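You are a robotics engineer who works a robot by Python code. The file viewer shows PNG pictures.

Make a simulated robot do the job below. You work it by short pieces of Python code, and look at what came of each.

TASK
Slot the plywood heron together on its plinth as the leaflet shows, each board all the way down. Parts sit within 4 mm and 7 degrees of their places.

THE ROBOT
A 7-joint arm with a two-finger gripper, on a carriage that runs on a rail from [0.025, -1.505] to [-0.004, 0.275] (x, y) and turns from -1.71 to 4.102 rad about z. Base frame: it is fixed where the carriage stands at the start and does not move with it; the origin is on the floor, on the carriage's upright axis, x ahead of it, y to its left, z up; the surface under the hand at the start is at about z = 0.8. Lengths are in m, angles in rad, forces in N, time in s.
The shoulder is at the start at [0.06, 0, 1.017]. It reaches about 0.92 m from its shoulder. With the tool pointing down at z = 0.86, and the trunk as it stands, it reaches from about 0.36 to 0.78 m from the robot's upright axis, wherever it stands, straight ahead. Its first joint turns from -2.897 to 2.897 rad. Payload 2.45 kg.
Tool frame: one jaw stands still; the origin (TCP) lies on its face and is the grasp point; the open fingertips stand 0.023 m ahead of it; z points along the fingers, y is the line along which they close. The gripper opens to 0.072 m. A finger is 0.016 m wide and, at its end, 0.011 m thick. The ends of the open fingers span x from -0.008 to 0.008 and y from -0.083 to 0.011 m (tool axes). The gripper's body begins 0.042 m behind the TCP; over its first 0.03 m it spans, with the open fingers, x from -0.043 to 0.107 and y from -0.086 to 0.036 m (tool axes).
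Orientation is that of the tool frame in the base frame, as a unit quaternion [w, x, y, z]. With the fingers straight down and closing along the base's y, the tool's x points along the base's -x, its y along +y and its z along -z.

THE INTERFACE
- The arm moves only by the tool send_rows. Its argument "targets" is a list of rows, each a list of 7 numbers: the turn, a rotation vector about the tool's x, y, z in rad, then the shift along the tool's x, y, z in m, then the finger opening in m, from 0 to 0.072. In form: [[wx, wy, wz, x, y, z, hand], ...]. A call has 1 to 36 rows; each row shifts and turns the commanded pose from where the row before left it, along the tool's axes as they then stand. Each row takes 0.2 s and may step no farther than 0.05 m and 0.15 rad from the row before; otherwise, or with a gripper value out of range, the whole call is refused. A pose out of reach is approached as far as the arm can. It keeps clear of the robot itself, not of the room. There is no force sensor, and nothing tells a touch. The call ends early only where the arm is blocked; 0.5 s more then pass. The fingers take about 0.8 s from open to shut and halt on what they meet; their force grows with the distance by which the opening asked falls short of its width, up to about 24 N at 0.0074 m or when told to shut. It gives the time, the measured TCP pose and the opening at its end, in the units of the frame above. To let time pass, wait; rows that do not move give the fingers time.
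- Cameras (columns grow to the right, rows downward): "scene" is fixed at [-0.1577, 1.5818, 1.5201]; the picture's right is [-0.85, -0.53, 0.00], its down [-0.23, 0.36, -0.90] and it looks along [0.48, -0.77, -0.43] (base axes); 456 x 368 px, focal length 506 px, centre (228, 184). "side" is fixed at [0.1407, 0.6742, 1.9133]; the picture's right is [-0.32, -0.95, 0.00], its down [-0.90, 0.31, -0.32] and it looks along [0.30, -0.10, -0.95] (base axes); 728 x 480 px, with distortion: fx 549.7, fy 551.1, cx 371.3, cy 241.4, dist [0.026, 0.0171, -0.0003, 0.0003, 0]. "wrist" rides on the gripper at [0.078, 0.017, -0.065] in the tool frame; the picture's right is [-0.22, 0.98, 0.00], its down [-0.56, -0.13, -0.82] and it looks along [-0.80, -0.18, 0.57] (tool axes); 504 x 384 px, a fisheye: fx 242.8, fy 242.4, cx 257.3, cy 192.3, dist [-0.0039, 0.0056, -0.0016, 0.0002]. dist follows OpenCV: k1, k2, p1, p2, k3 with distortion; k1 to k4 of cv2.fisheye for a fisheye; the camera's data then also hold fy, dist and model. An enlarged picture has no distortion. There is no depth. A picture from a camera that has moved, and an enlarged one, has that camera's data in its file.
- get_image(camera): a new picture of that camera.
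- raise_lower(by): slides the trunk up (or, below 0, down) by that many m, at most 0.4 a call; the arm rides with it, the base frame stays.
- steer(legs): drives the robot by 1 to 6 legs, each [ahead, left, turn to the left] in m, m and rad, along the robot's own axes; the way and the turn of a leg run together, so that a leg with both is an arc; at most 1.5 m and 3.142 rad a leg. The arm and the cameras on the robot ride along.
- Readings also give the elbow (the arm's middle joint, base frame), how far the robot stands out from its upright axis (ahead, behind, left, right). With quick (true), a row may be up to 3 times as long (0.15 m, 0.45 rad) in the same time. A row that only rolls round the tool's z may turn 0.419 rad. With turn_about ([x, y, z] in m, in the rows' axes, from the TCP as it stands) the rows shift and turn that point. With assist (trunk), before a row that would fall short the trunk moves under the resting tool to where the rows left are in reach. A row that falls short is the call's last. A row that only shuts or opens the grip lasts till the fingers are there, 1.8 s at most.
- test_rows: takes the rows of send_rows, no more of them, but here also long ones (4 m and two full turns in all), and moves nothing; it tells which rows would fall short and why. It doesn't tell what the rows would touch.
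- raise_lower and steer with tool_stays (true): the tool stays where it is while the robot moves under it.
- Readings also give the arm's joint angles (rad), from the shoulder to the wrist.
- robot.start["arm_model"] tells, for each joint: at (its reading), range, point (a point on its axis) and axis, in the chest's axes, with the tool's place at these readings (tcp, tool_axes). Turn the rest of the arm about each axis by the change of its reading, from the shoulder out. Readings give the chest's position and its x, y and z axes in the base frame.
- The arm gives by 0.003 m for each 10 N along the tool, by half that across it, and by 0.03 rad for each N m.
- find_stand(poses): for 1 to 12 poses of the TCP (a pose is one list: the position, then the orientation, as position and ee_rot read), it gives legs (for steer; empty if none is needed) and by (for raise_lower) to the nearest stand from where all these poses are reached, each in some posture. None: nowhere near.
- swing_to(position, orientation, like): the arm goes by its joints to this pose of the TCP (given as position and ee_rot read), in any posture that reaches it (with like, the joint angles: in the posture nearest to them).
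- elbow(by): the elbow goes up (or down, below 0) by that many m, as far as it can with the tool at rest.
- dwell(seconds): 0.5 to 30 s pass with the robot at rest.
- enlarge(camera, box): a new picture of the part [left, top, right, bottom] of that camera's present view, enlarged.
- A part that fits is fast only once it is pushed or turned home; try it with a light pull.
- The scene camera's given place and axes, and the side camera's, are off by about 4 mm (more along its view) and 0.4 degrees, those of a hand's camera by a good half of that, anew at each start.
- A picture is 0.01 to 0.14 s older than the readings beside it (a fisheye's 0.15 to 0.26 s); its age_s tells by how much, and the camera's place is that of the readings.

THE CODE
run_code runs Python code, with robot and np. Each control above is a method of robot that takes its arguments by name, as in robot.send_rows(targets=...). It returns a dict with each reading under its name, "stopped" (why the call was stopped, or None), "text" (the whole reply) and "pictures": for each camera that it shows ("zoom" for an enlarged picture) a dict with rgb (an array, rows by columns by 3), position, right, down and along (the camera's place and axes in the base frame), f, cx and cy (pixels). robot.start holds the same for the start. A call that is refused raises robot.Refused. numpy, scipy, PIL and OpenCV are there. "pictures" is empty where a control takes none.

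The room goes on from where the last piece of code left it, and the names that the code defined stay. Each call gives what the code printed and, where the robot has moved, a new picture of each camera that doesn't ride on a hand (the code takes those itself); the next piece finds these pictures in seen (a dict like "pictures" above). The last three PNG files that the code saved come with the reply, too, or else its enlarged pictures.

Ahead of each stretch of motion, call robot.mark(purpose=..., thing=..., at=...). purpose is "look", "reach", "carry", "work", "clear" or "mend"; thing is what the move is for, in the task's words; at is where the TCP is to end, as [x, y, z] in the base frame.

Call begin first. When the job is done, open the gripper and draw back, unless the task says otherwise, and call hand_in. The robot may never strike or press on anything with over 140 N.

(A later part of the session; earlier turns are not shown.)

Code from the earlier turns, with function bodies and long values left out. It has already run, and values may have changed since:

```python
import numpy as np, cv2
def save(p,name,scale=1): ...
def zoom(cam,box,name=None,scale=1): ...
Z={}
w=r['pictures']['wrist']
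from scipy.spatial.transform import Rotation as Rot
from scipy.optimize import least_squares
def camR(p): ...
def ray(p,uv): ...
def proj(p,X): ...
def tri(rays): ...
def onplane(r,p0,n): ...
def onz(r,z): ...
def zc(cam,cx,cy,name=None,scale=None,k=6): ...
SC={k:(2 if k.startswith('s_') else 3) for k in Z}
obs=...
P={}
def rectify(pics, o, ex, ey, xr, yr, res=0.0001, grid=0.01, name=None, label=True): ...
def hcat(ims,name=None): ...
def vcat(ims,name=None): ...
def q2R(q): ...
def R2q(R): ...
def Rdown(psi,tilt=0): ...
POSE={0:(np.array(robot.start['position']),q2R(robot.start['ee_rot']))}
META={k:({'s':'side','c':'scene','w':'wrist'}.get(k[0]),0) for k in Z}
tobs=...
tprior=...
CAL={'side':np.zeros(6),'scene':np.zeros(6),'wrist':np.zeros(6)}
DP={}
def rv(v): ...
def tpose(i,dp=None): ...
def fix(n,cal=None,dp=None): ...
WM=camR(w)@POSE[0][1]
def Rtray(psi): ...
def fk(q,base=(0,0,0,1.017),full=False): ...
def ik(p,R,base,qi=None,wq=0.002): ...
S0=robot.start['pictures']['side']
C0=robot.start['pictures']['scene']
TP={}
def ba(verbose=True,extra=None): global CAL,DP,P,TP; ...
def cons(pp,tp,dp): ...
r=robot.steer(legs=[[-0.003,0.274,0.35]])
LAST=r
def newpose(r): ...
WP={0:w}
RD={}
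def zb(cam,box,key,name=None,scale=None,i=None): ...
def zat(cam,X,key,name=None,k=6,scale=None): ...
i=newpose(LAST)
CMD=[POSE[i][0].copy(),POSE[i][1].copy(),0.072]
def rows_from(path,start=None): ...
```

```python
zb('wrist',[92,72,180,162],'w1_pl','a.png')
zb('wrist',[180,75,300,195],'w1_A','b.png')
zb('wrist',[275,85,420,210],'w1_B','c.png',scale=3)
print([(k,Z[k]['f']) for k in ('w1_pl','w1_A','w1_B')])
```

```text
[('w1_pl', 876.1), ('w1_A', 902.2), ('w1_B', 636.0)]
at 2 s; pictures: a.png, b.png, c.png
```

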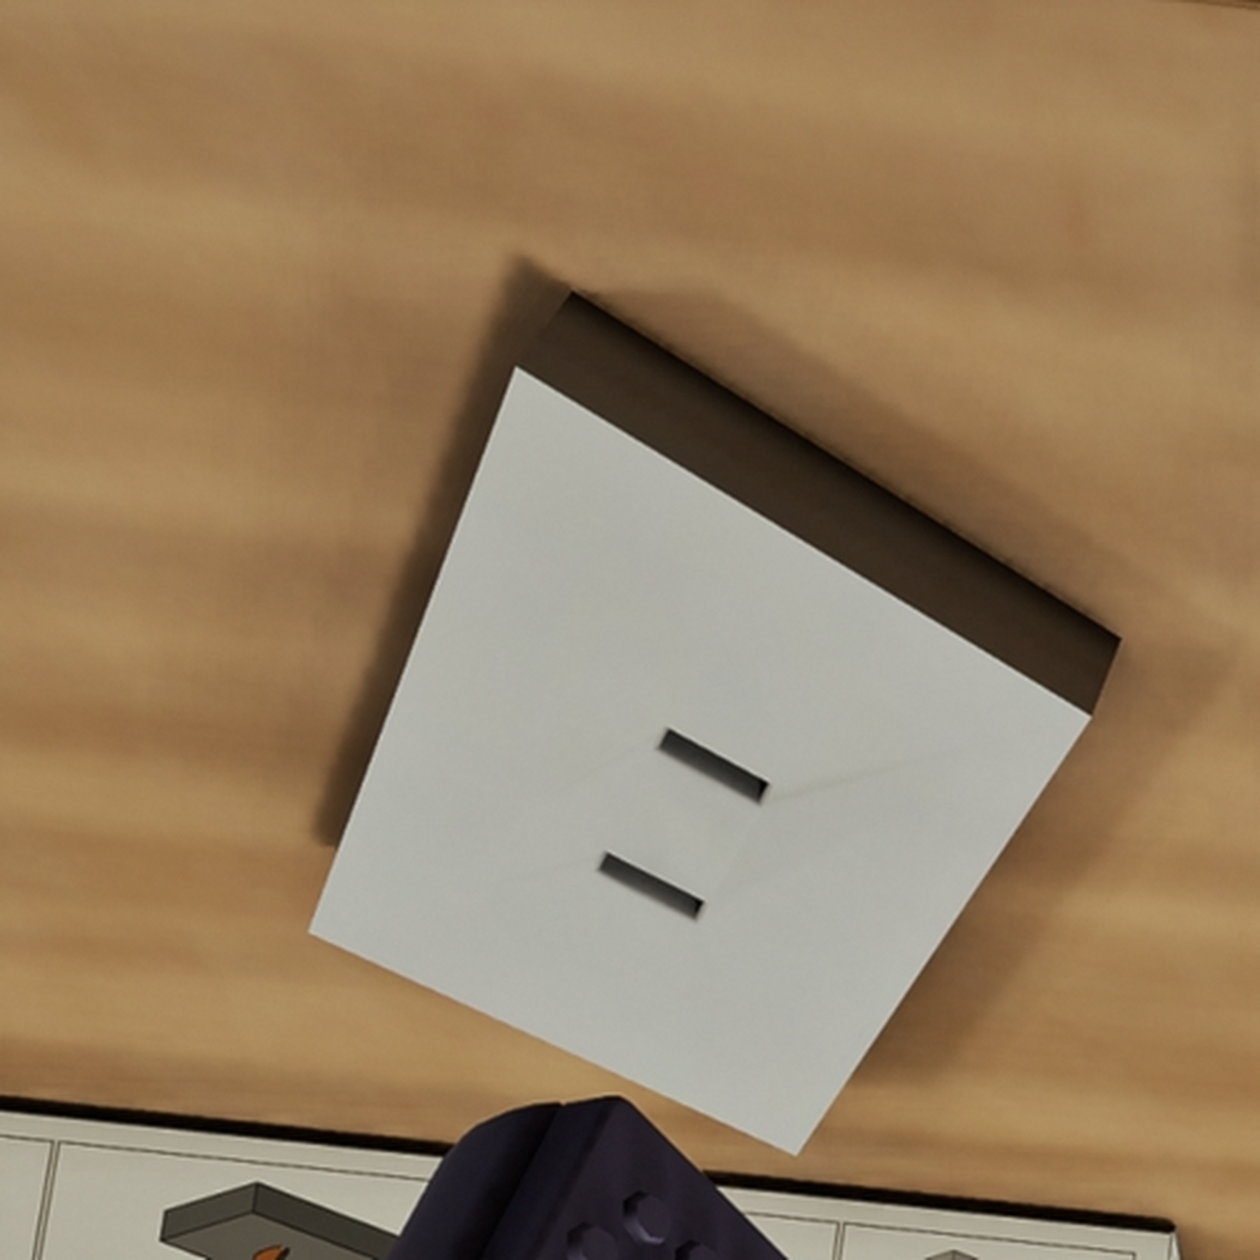

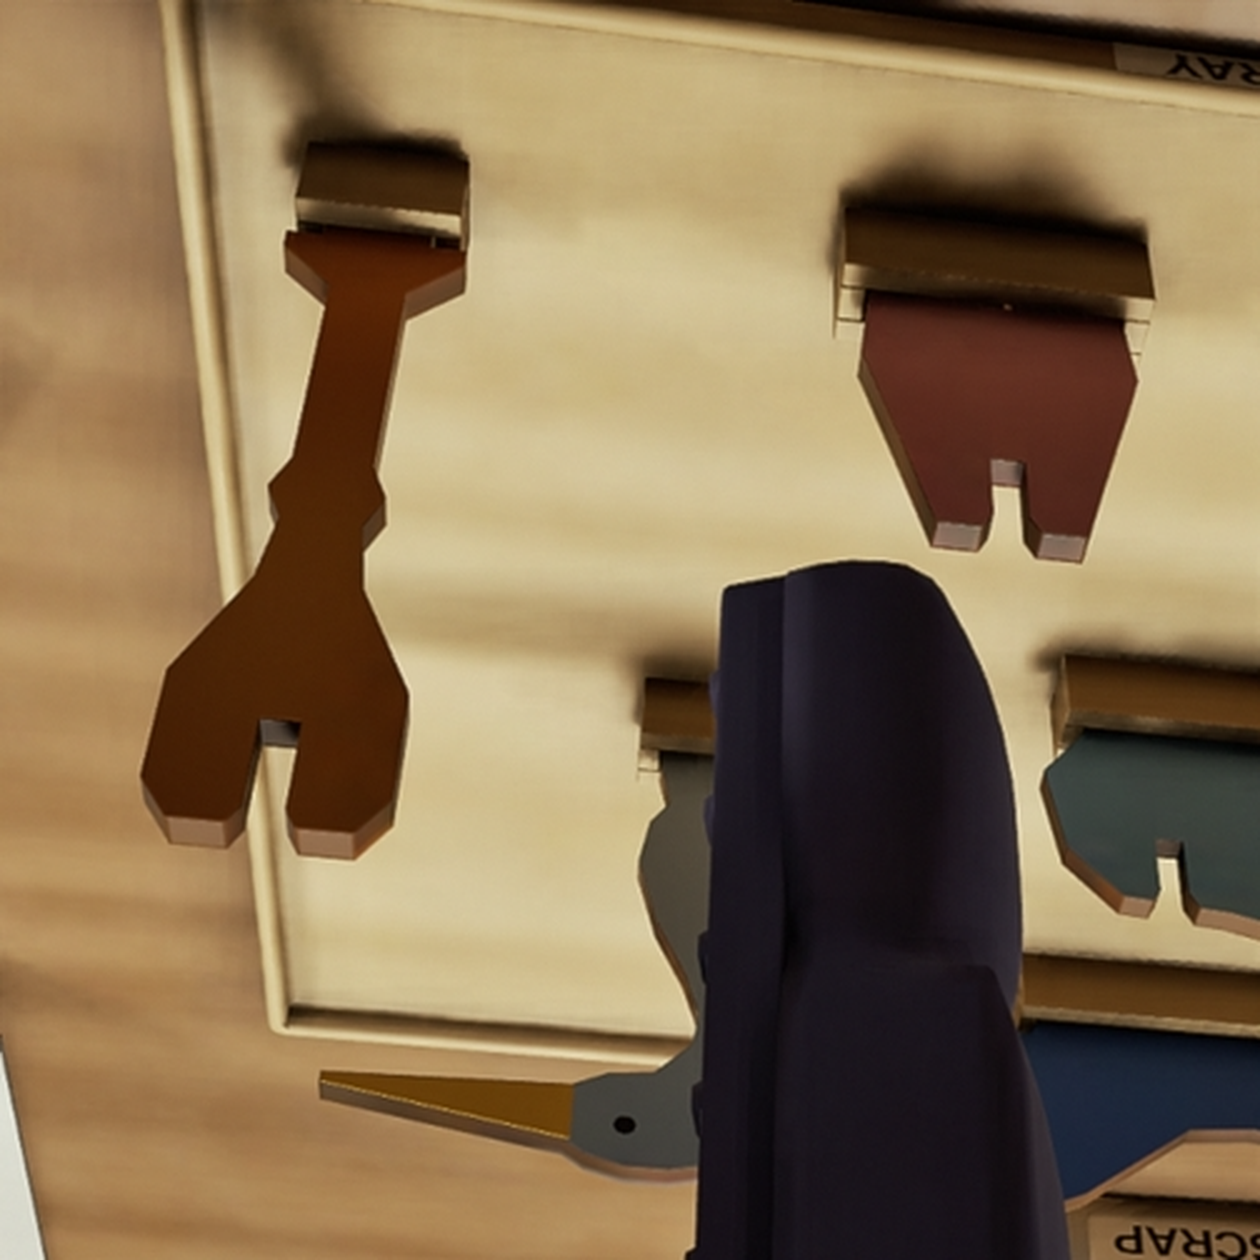

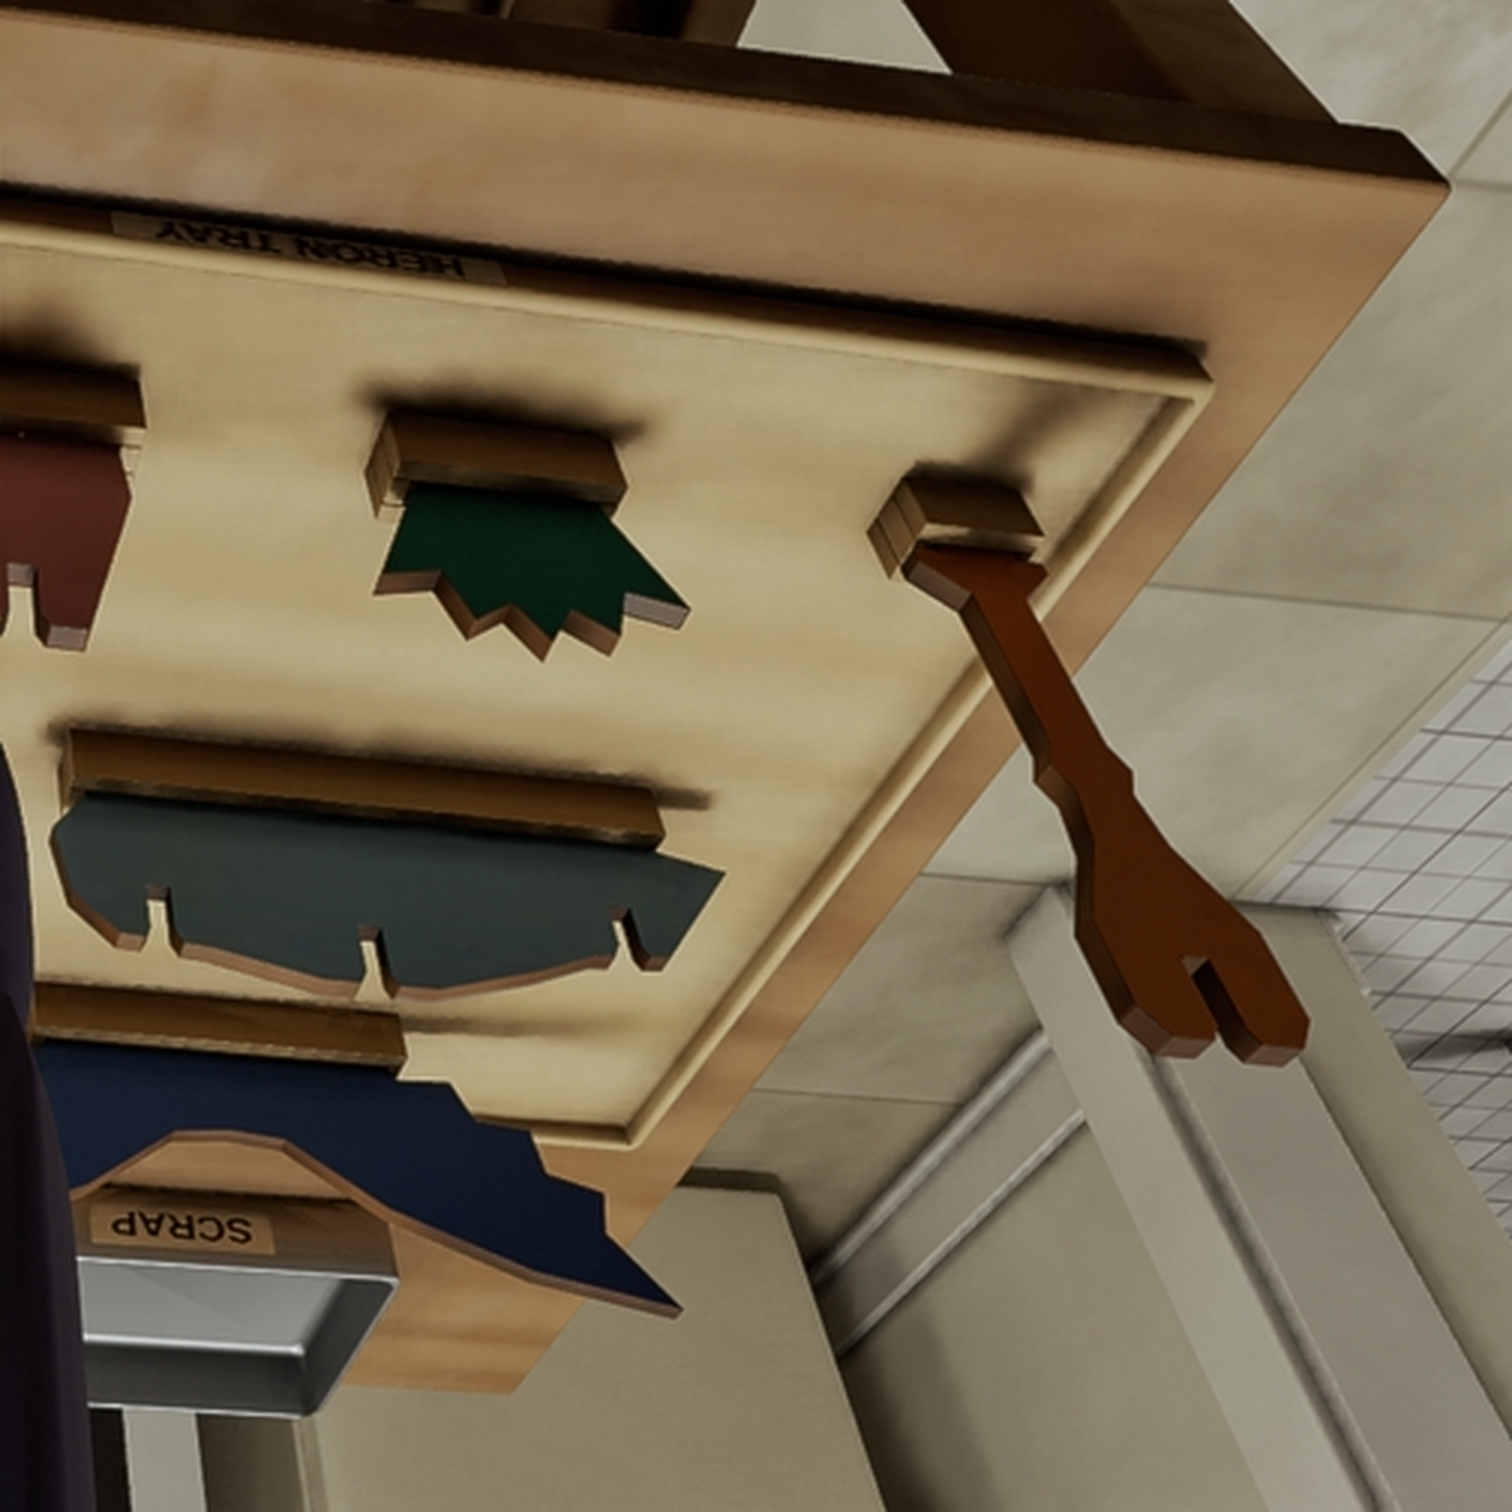

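```python
def add(n,d,tool=False):
    o=tobs if tool else obs
    for k,(u,v) in d.items(): o.setdefault(k,[]).append((n,u,v))
add('w1_pl',{'p3':(516,366),'p4':(1091,716),'p1':(797,1156),'p2':(309,932)})
add('w1_A',{'heye':(624,1125),'AsR':(260,719),'AsL':(301,723),'AR':(168,817),'AL':(355,832),'AfR':(287,231),'AfL':(466,251),'rR':(936,521),'rL':(1088,536),'rsR':(992,459),'rsL':(1024,461),'bfsR':(1157,840),'bfsL':(1182,842)})
add('w1_B',{'tL':(690,609),'tR':(381,574),'btip':(725,872),'wLf':(683,1310),'wf1L':(605,1193),'wf2L':(532,1131),'wf3L':(452,1083),'BL':(1299,1049),'BR':(1172,1037),'BsL':(1203,958),'BsR':(1183,956),'btsL':(628,907),'btsR':(609,905)})
add('c_g0',{'sc1':(585,626),'sc2':(643,634)},True); add('c_g1',{'sc1':(628,476),'sc2':(711,483)},True)
add('w1_A',{'fF':(723,588)},True)
tprior['sc1']=([-.005,.012,-.038],.004);tprior['sc2']=([.005,.012,-.038],.004)
cons0=cons
def cons(pp,tp,dp):
    return cons0(pp,tp,dp)+[(tp['sc1'][0]+tp['sc2'][0])/.0002,(tp['sc1'][1]-tp['sc2'][1])/.0001,(tp['sc1'][2]-tp['sc2'][2])/.0001]
WO=np.array([.0777,.0171,-.065])
def avgpose(i):
    r=RD.get(i,robot.start); w=WP[i]
    Ra=camR(w).T@WM; Rb=q2R(r['ee_rot'])
    R=Ra@rv(0.4*Rot.from_matrix(Ra.T@Rb).as_rotvec())
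    pa=w['position']-Ra@WO
    return (np.array(r['position'])+pa)/2,R
for i in POSE: POSE[i]=avgpose(i)
s=ba()
for k in ['p1','p2','p3','p4','AL','AR','AsL','AsR','AfL','AfR','BL','BR','wLf','wRf','btip','bnose','heye']: print(k,P[k])
print(TP,DP)
```

```text
cost 40.613711039087846 n 331 174
side [-0.9119 -0.0994  6.0796  5.118   5.076   0.5275]
scene [-2.4515 -0.7764  1.4154 -2.1513  1.3267  0.5782]
wrist [-0.4833  3.5929 -0.7139  0.29   -0.2815 -4.8052]
p1 [0.5898 0.356  0.8268]
p2 [0.5265 0.2661 0.8268]
p3 [0.3794 0.3696 0.8268]
p4 [0.4427 0.4595 0.8268]
AL [0.3888 0.5725 0.9816]
AR [0.3886 0.545  0.982 ]
AsL [0.3884 0.5615 0.959 ]
AsR [0.388  0.5556 0.9597]
AfL [0.3884 0.5754 0.8263]
AfR [0.3885 0.5416 0.8259]
BL [0.3892 0.9326 0.9817]
BR [0.3889 0.905  0.9818]
wLf [0.5991 0.9266 0.9118]
wRf [0.5987 0.6509 0.9118]
btip [0.4937 0.9077 0.8309]
bnose [0.494  0.7099 0.8381]
heye [0.5132 0.6186 0.9372]
{'fF': array([0.0078, 0.0009, 0.0232]), 'm1': array([ 0.008 , -0.0723,  0.0227]), 'm2': array([-0.0071, -0.0727,  0.0231]), 'led': array([ 0.0227, -0.0189, -0.0585]), 'sc1': array([-0.0047,  0.0137, -0.0357]), 'sc2': array([ 0.0047,  0.0137, -0.0357])} {0: array([ 0.    , -0.0004,  0.0003, -0.0005, -0.0001,  0.0002]), 1: array([ 0.    ,  0.0004, -0.0004,  0.0001,  0.0005, -0.0003])}
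at 2 s; pictures: none, as the robot has not moved
```

```python
from scipy.spatial.transform import Slerp
def plan(wps,vmax=0.045,wmax=0.14,acc=0.4,blend=0.04,vend=0.0):
    W=[(CMD[0].copy(),CMD[1].copy(),CMD[2])]+[(np.array(p,float),R,g) for p,R,g in wps]
    pts=[w[0] for w in W]; n=len(W)
    L=[np.linalg.norm(pts[i+1]-pts[i]) for i in range(n-1)]
    sl=Slerp(np.arange(n),Rot.from_matrix([w[1] for w in W])); gs=[w[2] for w in W]
    us=np.linspace(0,n-1,400*(n-1)+1)
    def lin(u): 
        i=min(int(u),n-2); return pts[i]+(u-i)*(pts[i+1]-pts[i])
    Pp=np.array([lin(u) for u in us])
    for i in range(1,n-1):
        if L[i-1]<1e-6 or L[i]<1e-6: continue
        b=min(blend,0.5*L[i-1],0.5*L[i]); u0=i-b/L[i-1];u1=i+b/L[i]
        m=(us>u0)&(us<u1); t=np.where(us[m]<i,0.5*(us[m]-u0)/(i-u0),0.5+0.5*(us[m]-i)/(u1-i))[:,None]
        Pp[m]=(1-t)**2*lin(u0)+2*t*(1-t)*pts[i]+t*t*lin(u1)
    Rs=sl(us); dl=np.linalg.norm(np.diff(Pp,axis=0),axis=1); da=(Rs[:-1].inv()*Rs[1:]).magnitude()
    s=np.r_[0,np.cumsum(np.maximum(np.maximum(dl/vmax,da/wmax),1e-9))]; S=s[-1]
    for N in range(1,200):
        k=np.arange(N); v=np.minimum(1,np.minimum((k+1)*acc,(N-k)*acc*0.75))
        if v.sum()>=S: break
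    ss=np.cumsum(v)/v.sum()*S; uu=np.clip(np.interp(ss,s,us),0,n-1)
    return [(np.array([np.interp(u,us,Pp[:,j]) for j in range(3)]),sl(u).as_matrix(),float(np.interp(u,np.arange(n),gs))) for u in uu]
def send(path,verbose=True):
    global LAST
    for j in range(0,len(path),36):
        part=path[j:j+36]; rows=rows_from(part)
        r=robot.send_rows(targets=rows); LAST=r
        CMD[0],CMD[1],CMD[2]=np.array(part[-1][0],float),part[-1][1],part[-1][2]
        if r['stopped']: print('STOPPED',r['text']); break
    e=np.array(r['position'])-CMD[0]; a=Rot.from_matrix(q2R(r['ee_rot'])@CMD[1].T).as_rotvec()
    if verbose: print('t',r['time'],'rows',len(path),'pos',r['position'],'err mm',e*1000,'rot err mrad',a*1000,'gap',r['finger_gap'],'q',r['joint angles'],'chest z',r['chest position'][2])
    return r
def snap():
    i=newpose(LAST); POSE[i]=avgpose(i); print('pose',i,POSE[i][0],'err mm',(POSE[i][0]-CMD[0])*1000,'mrad',1000*Rot.from_matrix(POSE[i][1]@CMD[1].T).as_rotvec()); return i
CMD=[*tpose(1),0.072]
path=plan([([.36,.565,1.075],Rdown(100),0.03),([.3975,.5586,1.022],Rdown(90),0.026)])
print(len(path),robot.test_rows(targets=rows_from(path))['text'])
robot.mark(purpose='reach',thing='first leg',at=[0.395,0.5586,0.962])
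r=send(path); print(r['text']); i=snap()
save(WP[i],'a.png',2)
zat('scene',[.392,.5586,1.0],'c_g2','b.png')
zat('wrist',[.392,.5586,.96],'w2_A','c.png',k=4)
```

```text
16 every row is in reach
t 6.0 rows 16 pos [0.3985, 0.5573, 1.0209] err mm [ 1.  -1.3 -1.1] rot err mrad [2.8289 2.8289 0.    ] gap 0.0259 q [-0.508, 0.342, -0.234, 1.957, -0.157, 0.997, 1.868] chest z 1.0164
time: 6.0
position: [0.3985, 0.5573, 1.0209]
ee_rot: [-0.002, 0.707, 0.707, 0.0]
finger_gap: 0.0259
joint angles: [-0.508, 0.342, -0.234, 1.957, -0.157, 0.997, 1.868]
elbow: [0.1719, 0.413, 1.3904]
joints allow a turn about the tool's z of: [3.316, -5.585]
trunk travel left (down, up): [-0.5, 0.09]
robot x, y, heading: [-0.0033, 0.2684, 0.342]
stands out: [0.544, 0.752, 0.254, 1.917]
chest position: [-0.0044, 0.2687, 1.0164]
chest axes: [[0.9418, 0.3362, -0.0001], [-0.3362, 0.9418, 0.0], [0.0, 0.0001, 1.0]]
pose 2 [0.3989 0.5578 1.0208] err mm [ 1.3741 -0.7739 -1.1941] mrad [ 2.0398  2.1463 -1.8687]
at 6 s; pictures: scene, side, a.png, b.png, c.png
```

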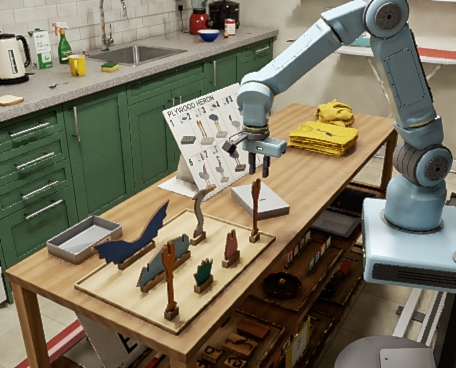

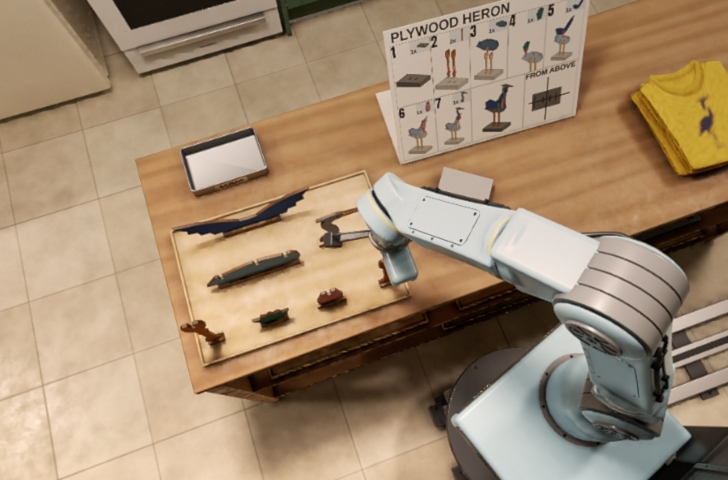

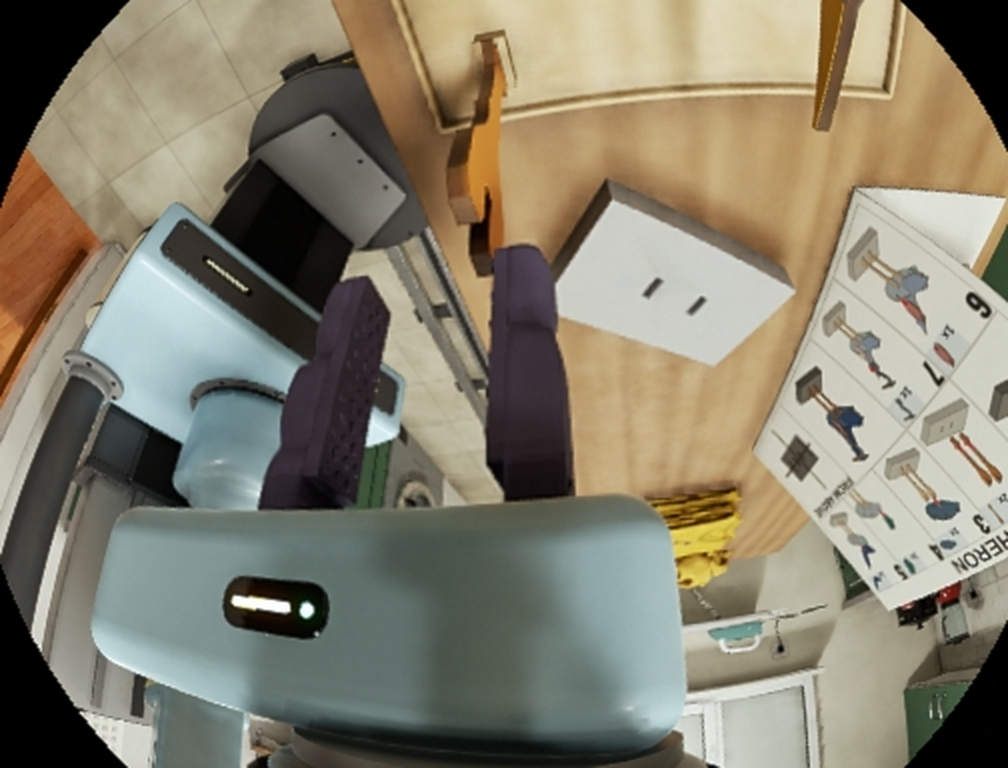

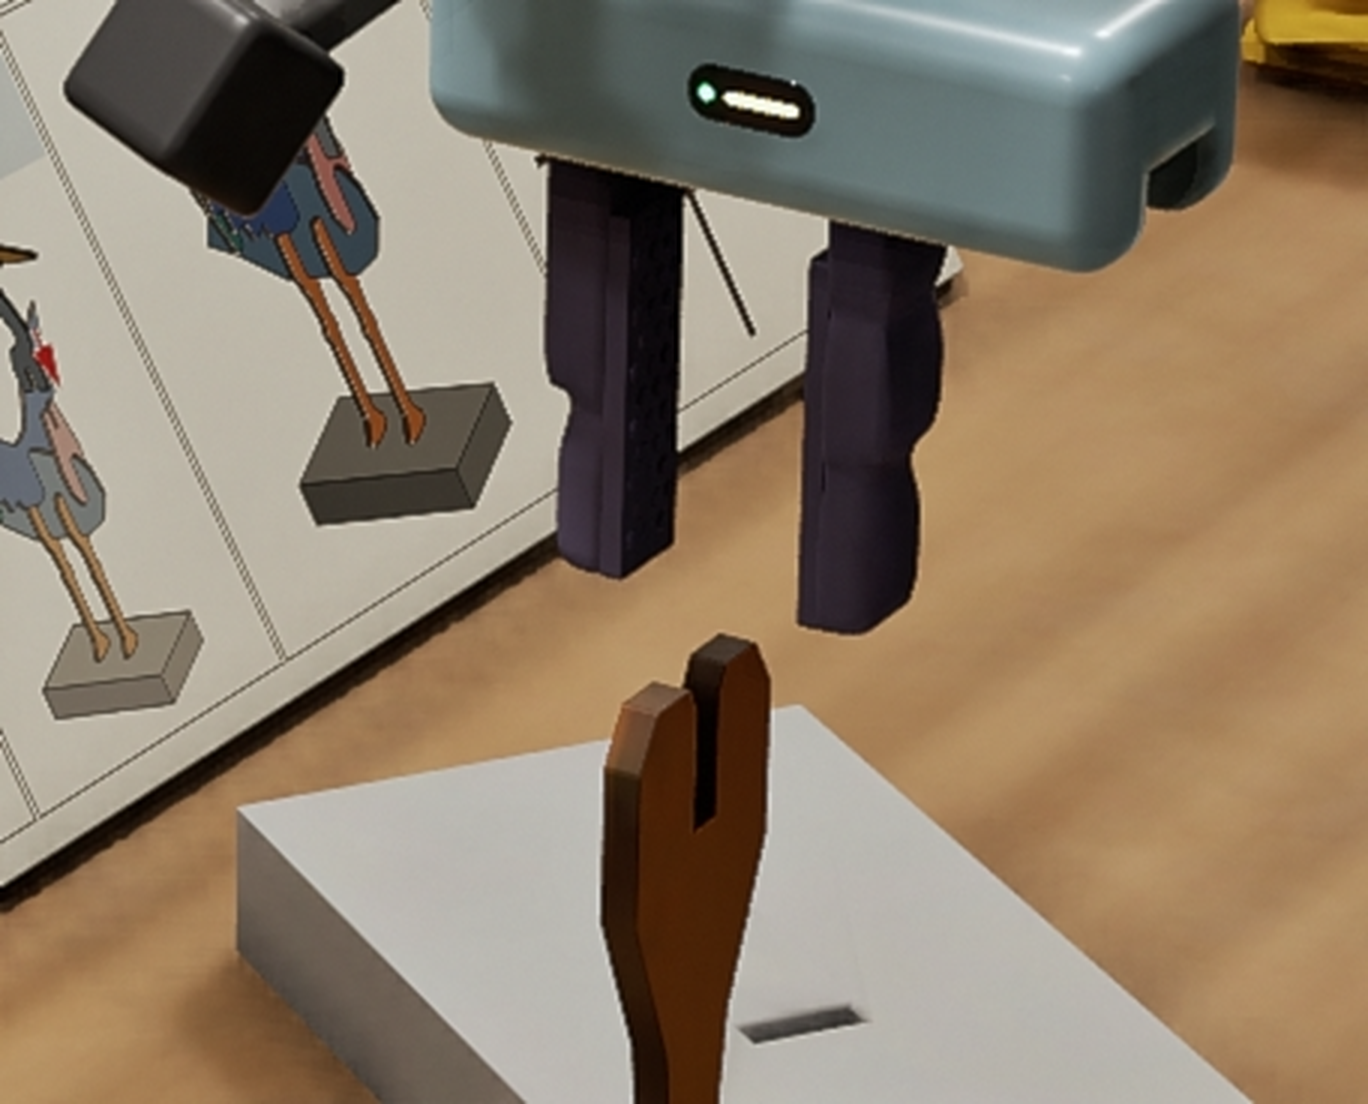

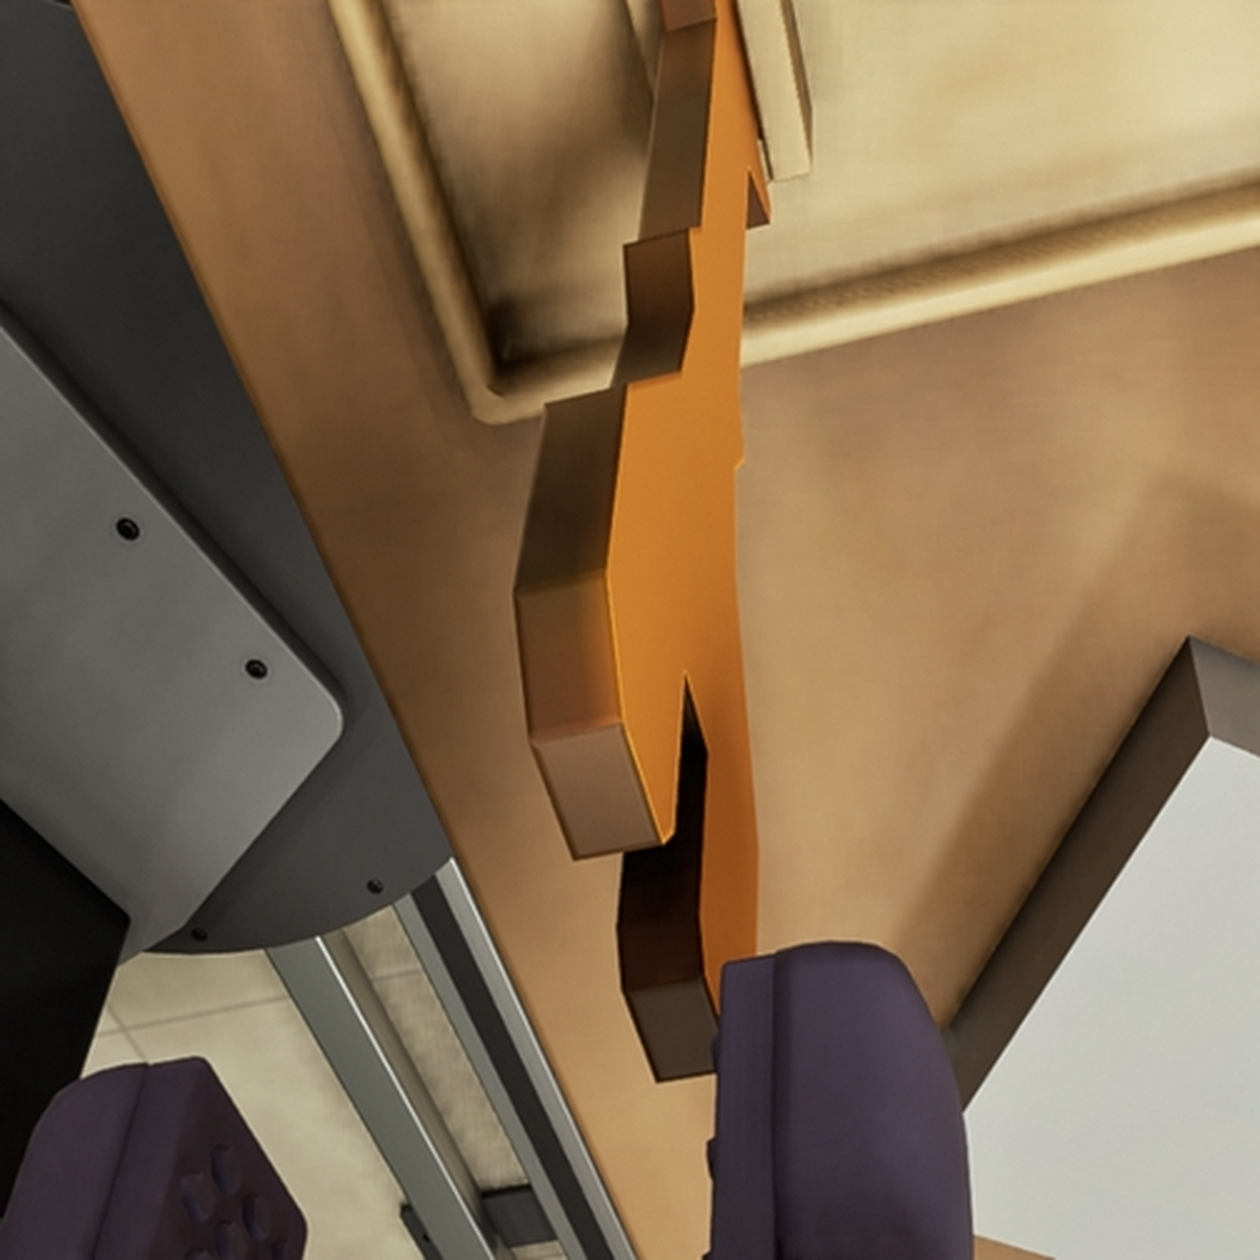

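```python
zb('wrist',[275,80,403,200],'w2_pl','a.png')
zb('wrist',[130,115,290,275],'w2_g','b.png')
```

```text
at 6 s; pictures: a.png, b.png
```

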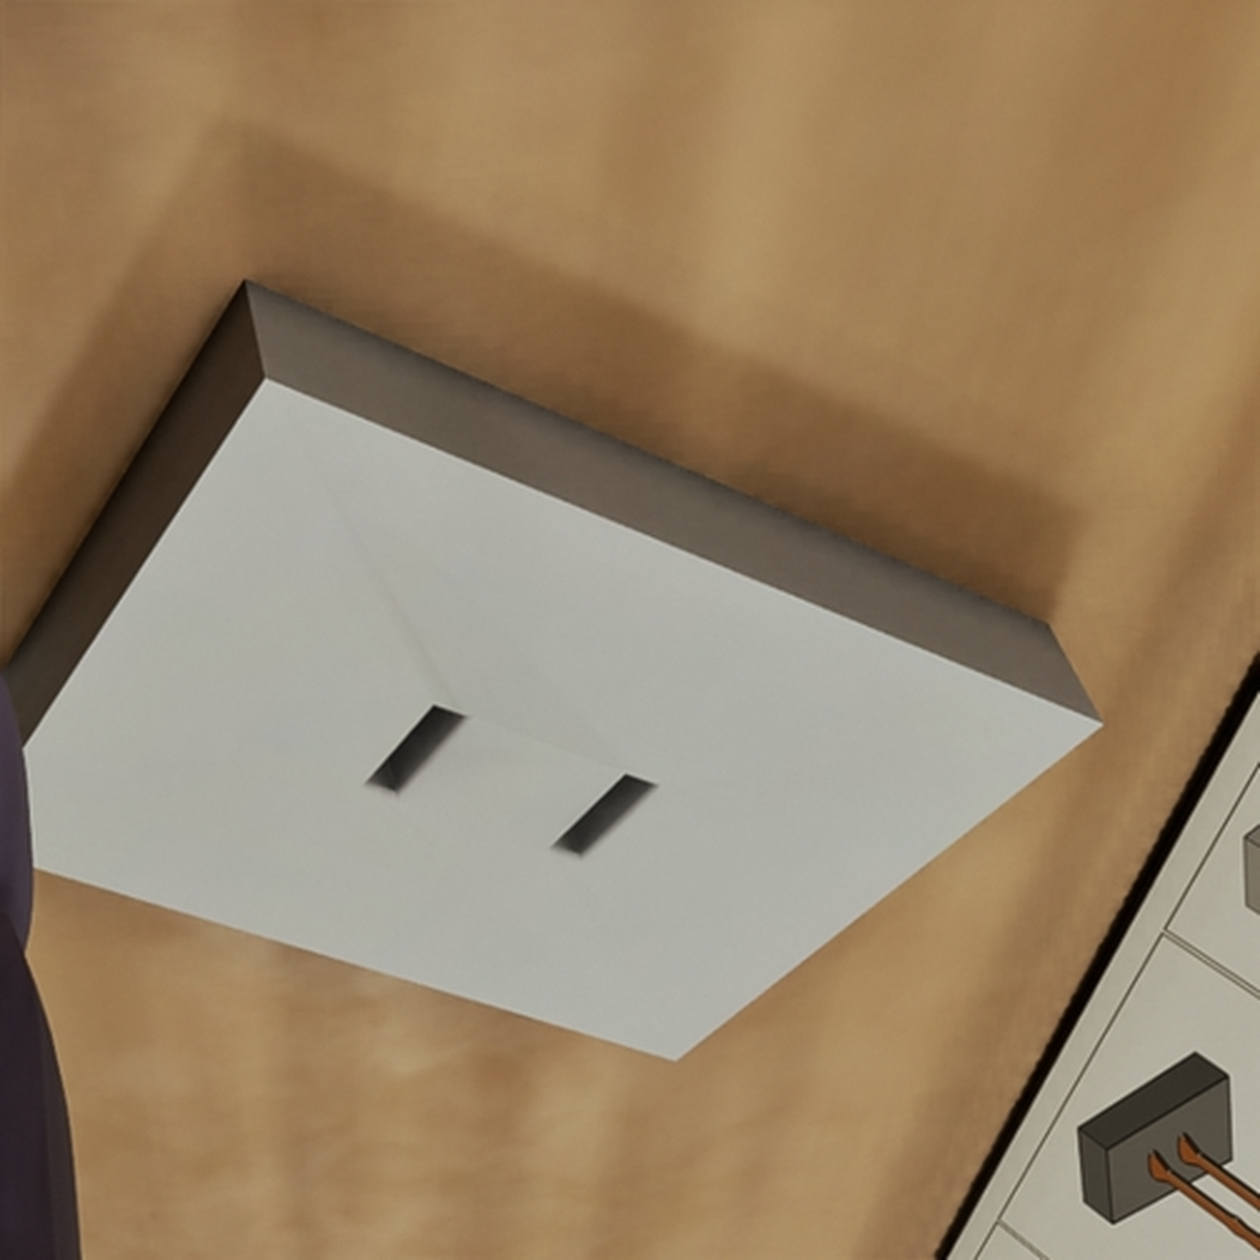

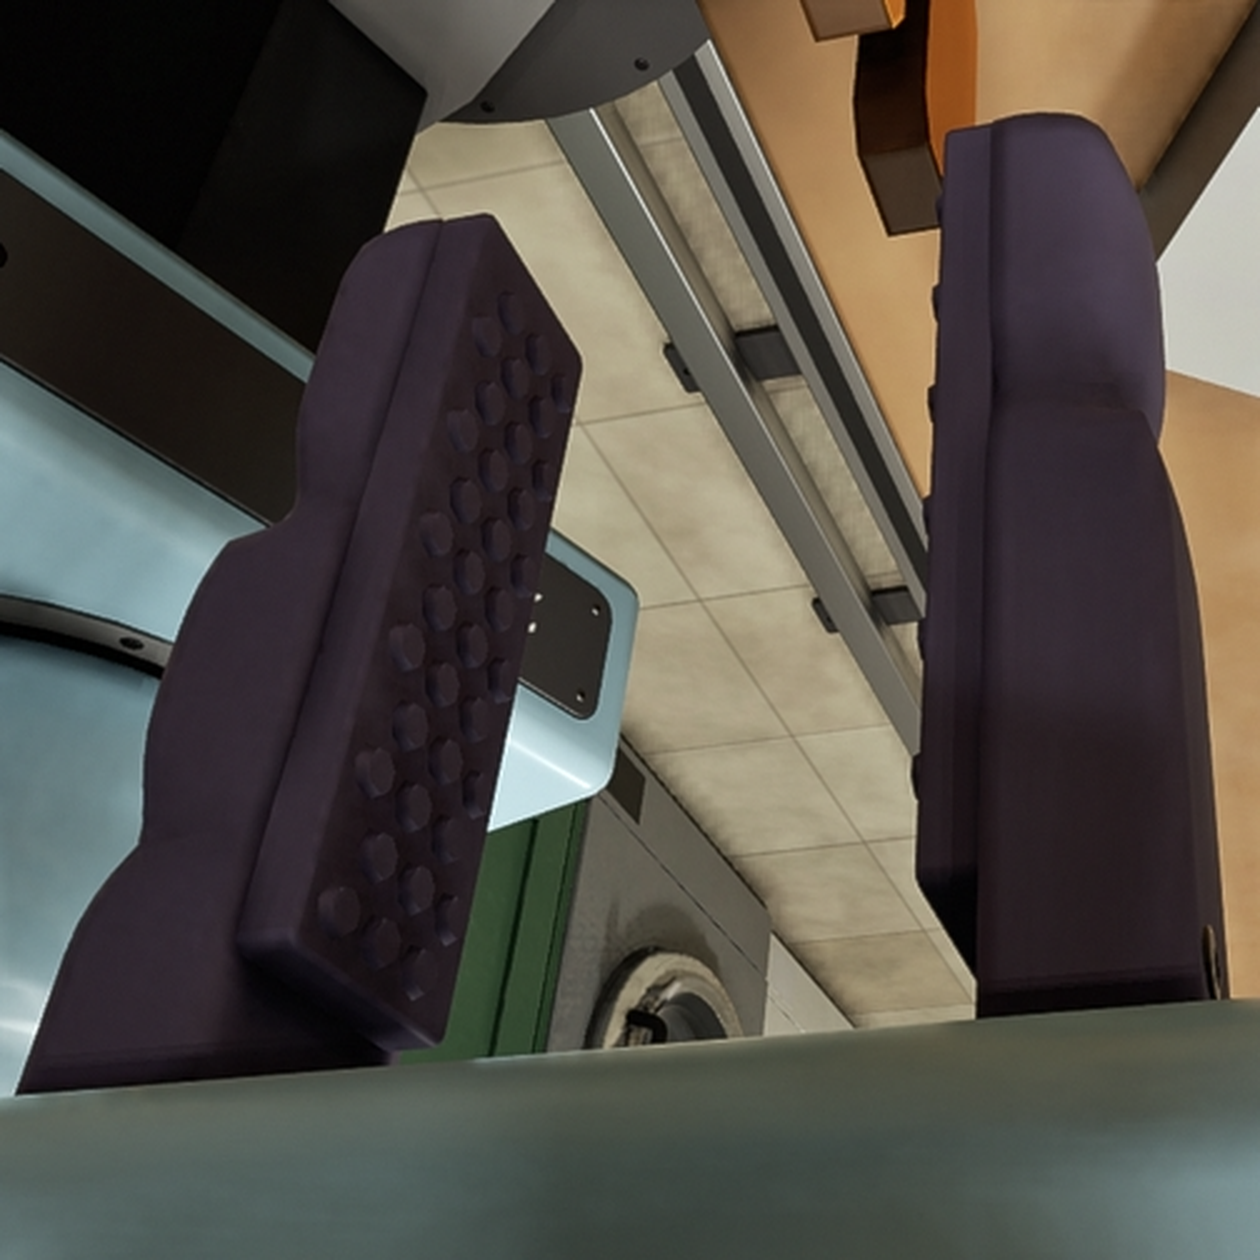

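```python
add('w2_pl',{'p4':(266,378),'p1':(1103,724),'p2':(677,1061)})
add('w2_A',{'AL':(531,738),'ALb':(620,722),'AR':(657,1081),'p4':(1210,736)})
add('s_legA',{'ALb':(864,231)}); add('c_g2',{'ALb':(625,704),'AL':(654,715),'AR':(754,643),'p1':(238,806),'p2':(800,704)})
add('c_g2',{'led':(707,93),'fF':(623,577),'fB':(674,546)},True); tprior['fB']=([-.008,0.0005,.023],.0006)
s=ba()
for k in ['p1','p2','p3','p4','AL','ALb','AR','AsL','AsR','AfL','AfR','BL','BR','wLf','wRf','btip','bnose','heye']: print(k,P[k])
print(TP,DP)
t,R=tpose(2)
for k in ['AL','ALb','AR','AfL','AfR']: print(k,R.T@(P[k]-t)*1000)
print('true-cmd',(t-CMD[0])*1000,Rot.from_matrix(R@CMD[1].T).as_rotvec()*1000)
```

```text
res c_g2 fF [-1.221   0.9217]
cost 51.35812260204225 n 372 186
side [-0.6998  0.2376  6.3808  4.8003  5.0995  0.5019]
scene [-2.3604 -0.9284  2.0082 -1.9655  1.5023  0.7516]
wrist [-0.7084  3.525  -0.8313  0.4215  0.5045 -4.4729]
p1 [0.59   0.3559 0.8271]
p2 [0.5268 0.266  0.8271]
p3 [0.3796 0.3695 0.8271]
p4 [0.4429 0.4594 0.8271]
AL [0.3888 0.5726 0.9821]
ALb [0.3943 0.5723 0.9819]
AR [0.3888 0.545  0.9824]
AsL [0.3886 0.5615 0.9593]
AsR [0.3882 0.5556 0.96  ]
AfL [0.3886 0.5754 0.8266]
AfR [0.3887 0.5416 0.8261]
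BL [0.3893 0.9326 0.9821]
BR [0.3891 0.905  0.9822]
wLf [0.5993 0.9266 0.912 ]
wRf [0.5989 0.6509 0.912 ]
btip [0.4939 0.9076 0.8311]
bnose [0.4942 0.7099 0.8383]
heye [0.5135 0.6186 0.9375]
{'fF': array([0.0077, 0.0008, 0.023 ]), 'm1': array([ 0.0079, -0.0724,  0.0226]), 'm2': array([-0.0072, -0.0728,  0.0231]), 'led': array([ 0.0225, -0.019 , -0.0586]), 'sc1': array([-0.0047,  0.0141, -0.0359]), 'sc2': array([ 0.0046,  0.0141, -0.0359]), 'fB': array([-0.0077,  0.0006,  0.0235])} {0: array([ 0.0001, -0.0003,  0.0004, -0.0005, -0.0008,  0.0005]), 1: array([ 0.0001,  0.0005, -0.0001,  0.0003,  0.0001, -0.0001]), 2: array([-0.0002, -0.0002, -0.0005,  0.0015,  0.0003, -0.0006])}
AL [14.8329 -9.7698 38.3468]
ALb [14.5525 -4.3362 38.5197]
AR [-12.813   -9.7601  37.9177]
AfL [ 17.0651  -9.6528 193.831 ]
AfR [-16.7219  -9.4799 194.186 ]
true-cmd [ 1.1731 -0.9657 -1.6661] [ 3.5082  2.4116 -2.4202]
at 6 s; pictures: none, as the robot has not moved
```

```python
def anchor(i=None):
    t,R=tpose(max(POSE) if i is None else i); CMD[0],CMD[1]=t.copy(),R.copy()
def plinth():
    c=np.array([P[k] for k in ('p1','p2','p3','p4')]); a=c[0]+c[1]-c[2]-c[3]; b=c[0]+c[3]-c[1]-c[2]
    a=a+np.cross(b,[0,0,1])*0.6; a[2]=0; a/=np.linalg.norm(a); return c.mean(0),a,np.cross([0,0,1],a),np.degrees(np.arctan2(a[1],a[0]))
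PC,PA,PB,PANG=plinth(); print(PC,PA,PB,PANG)
anchor()
G=np.array([.3947,.5587,.962])
path=plan([(G+[.0025,0,.012],Rdown(90),.02),(G,Rdown(90),.016)],vmax=0.025,blend=0.01)
path+=[(G,Rdown(90),0.0)]
r=send(path); i=snap()
zat('scene',G,'c_g3','a.png')
zb('wrist',[190,10,310,200],'w3_A','b.png')
```

```text
[0.4848 0.3627 0.8271] [ 0.8178 -0.5755  0.    ] [ 0.5755  0.8178 -0.    ] -35.13167997297522
t 8.1 rows 6 pos [0.393, 0.5589, 0.9634] err mm [-1.7  0.2  1.4] rot err mrad [-0.     -2.8289  2.8289] gap 0.0058 q [-0.503, 0.428, -0.22, 2.039, -0.07, 0.803, 1.897] chest z 1.0164
pose 3 [0.3936 0.5586 0.9637] err mm [-1.1321 -0.0703  1.6504] mrad [-1.8333 -2.4384  2.6314]
at 8 s; pictures: scene, side, a.png, b.png
```

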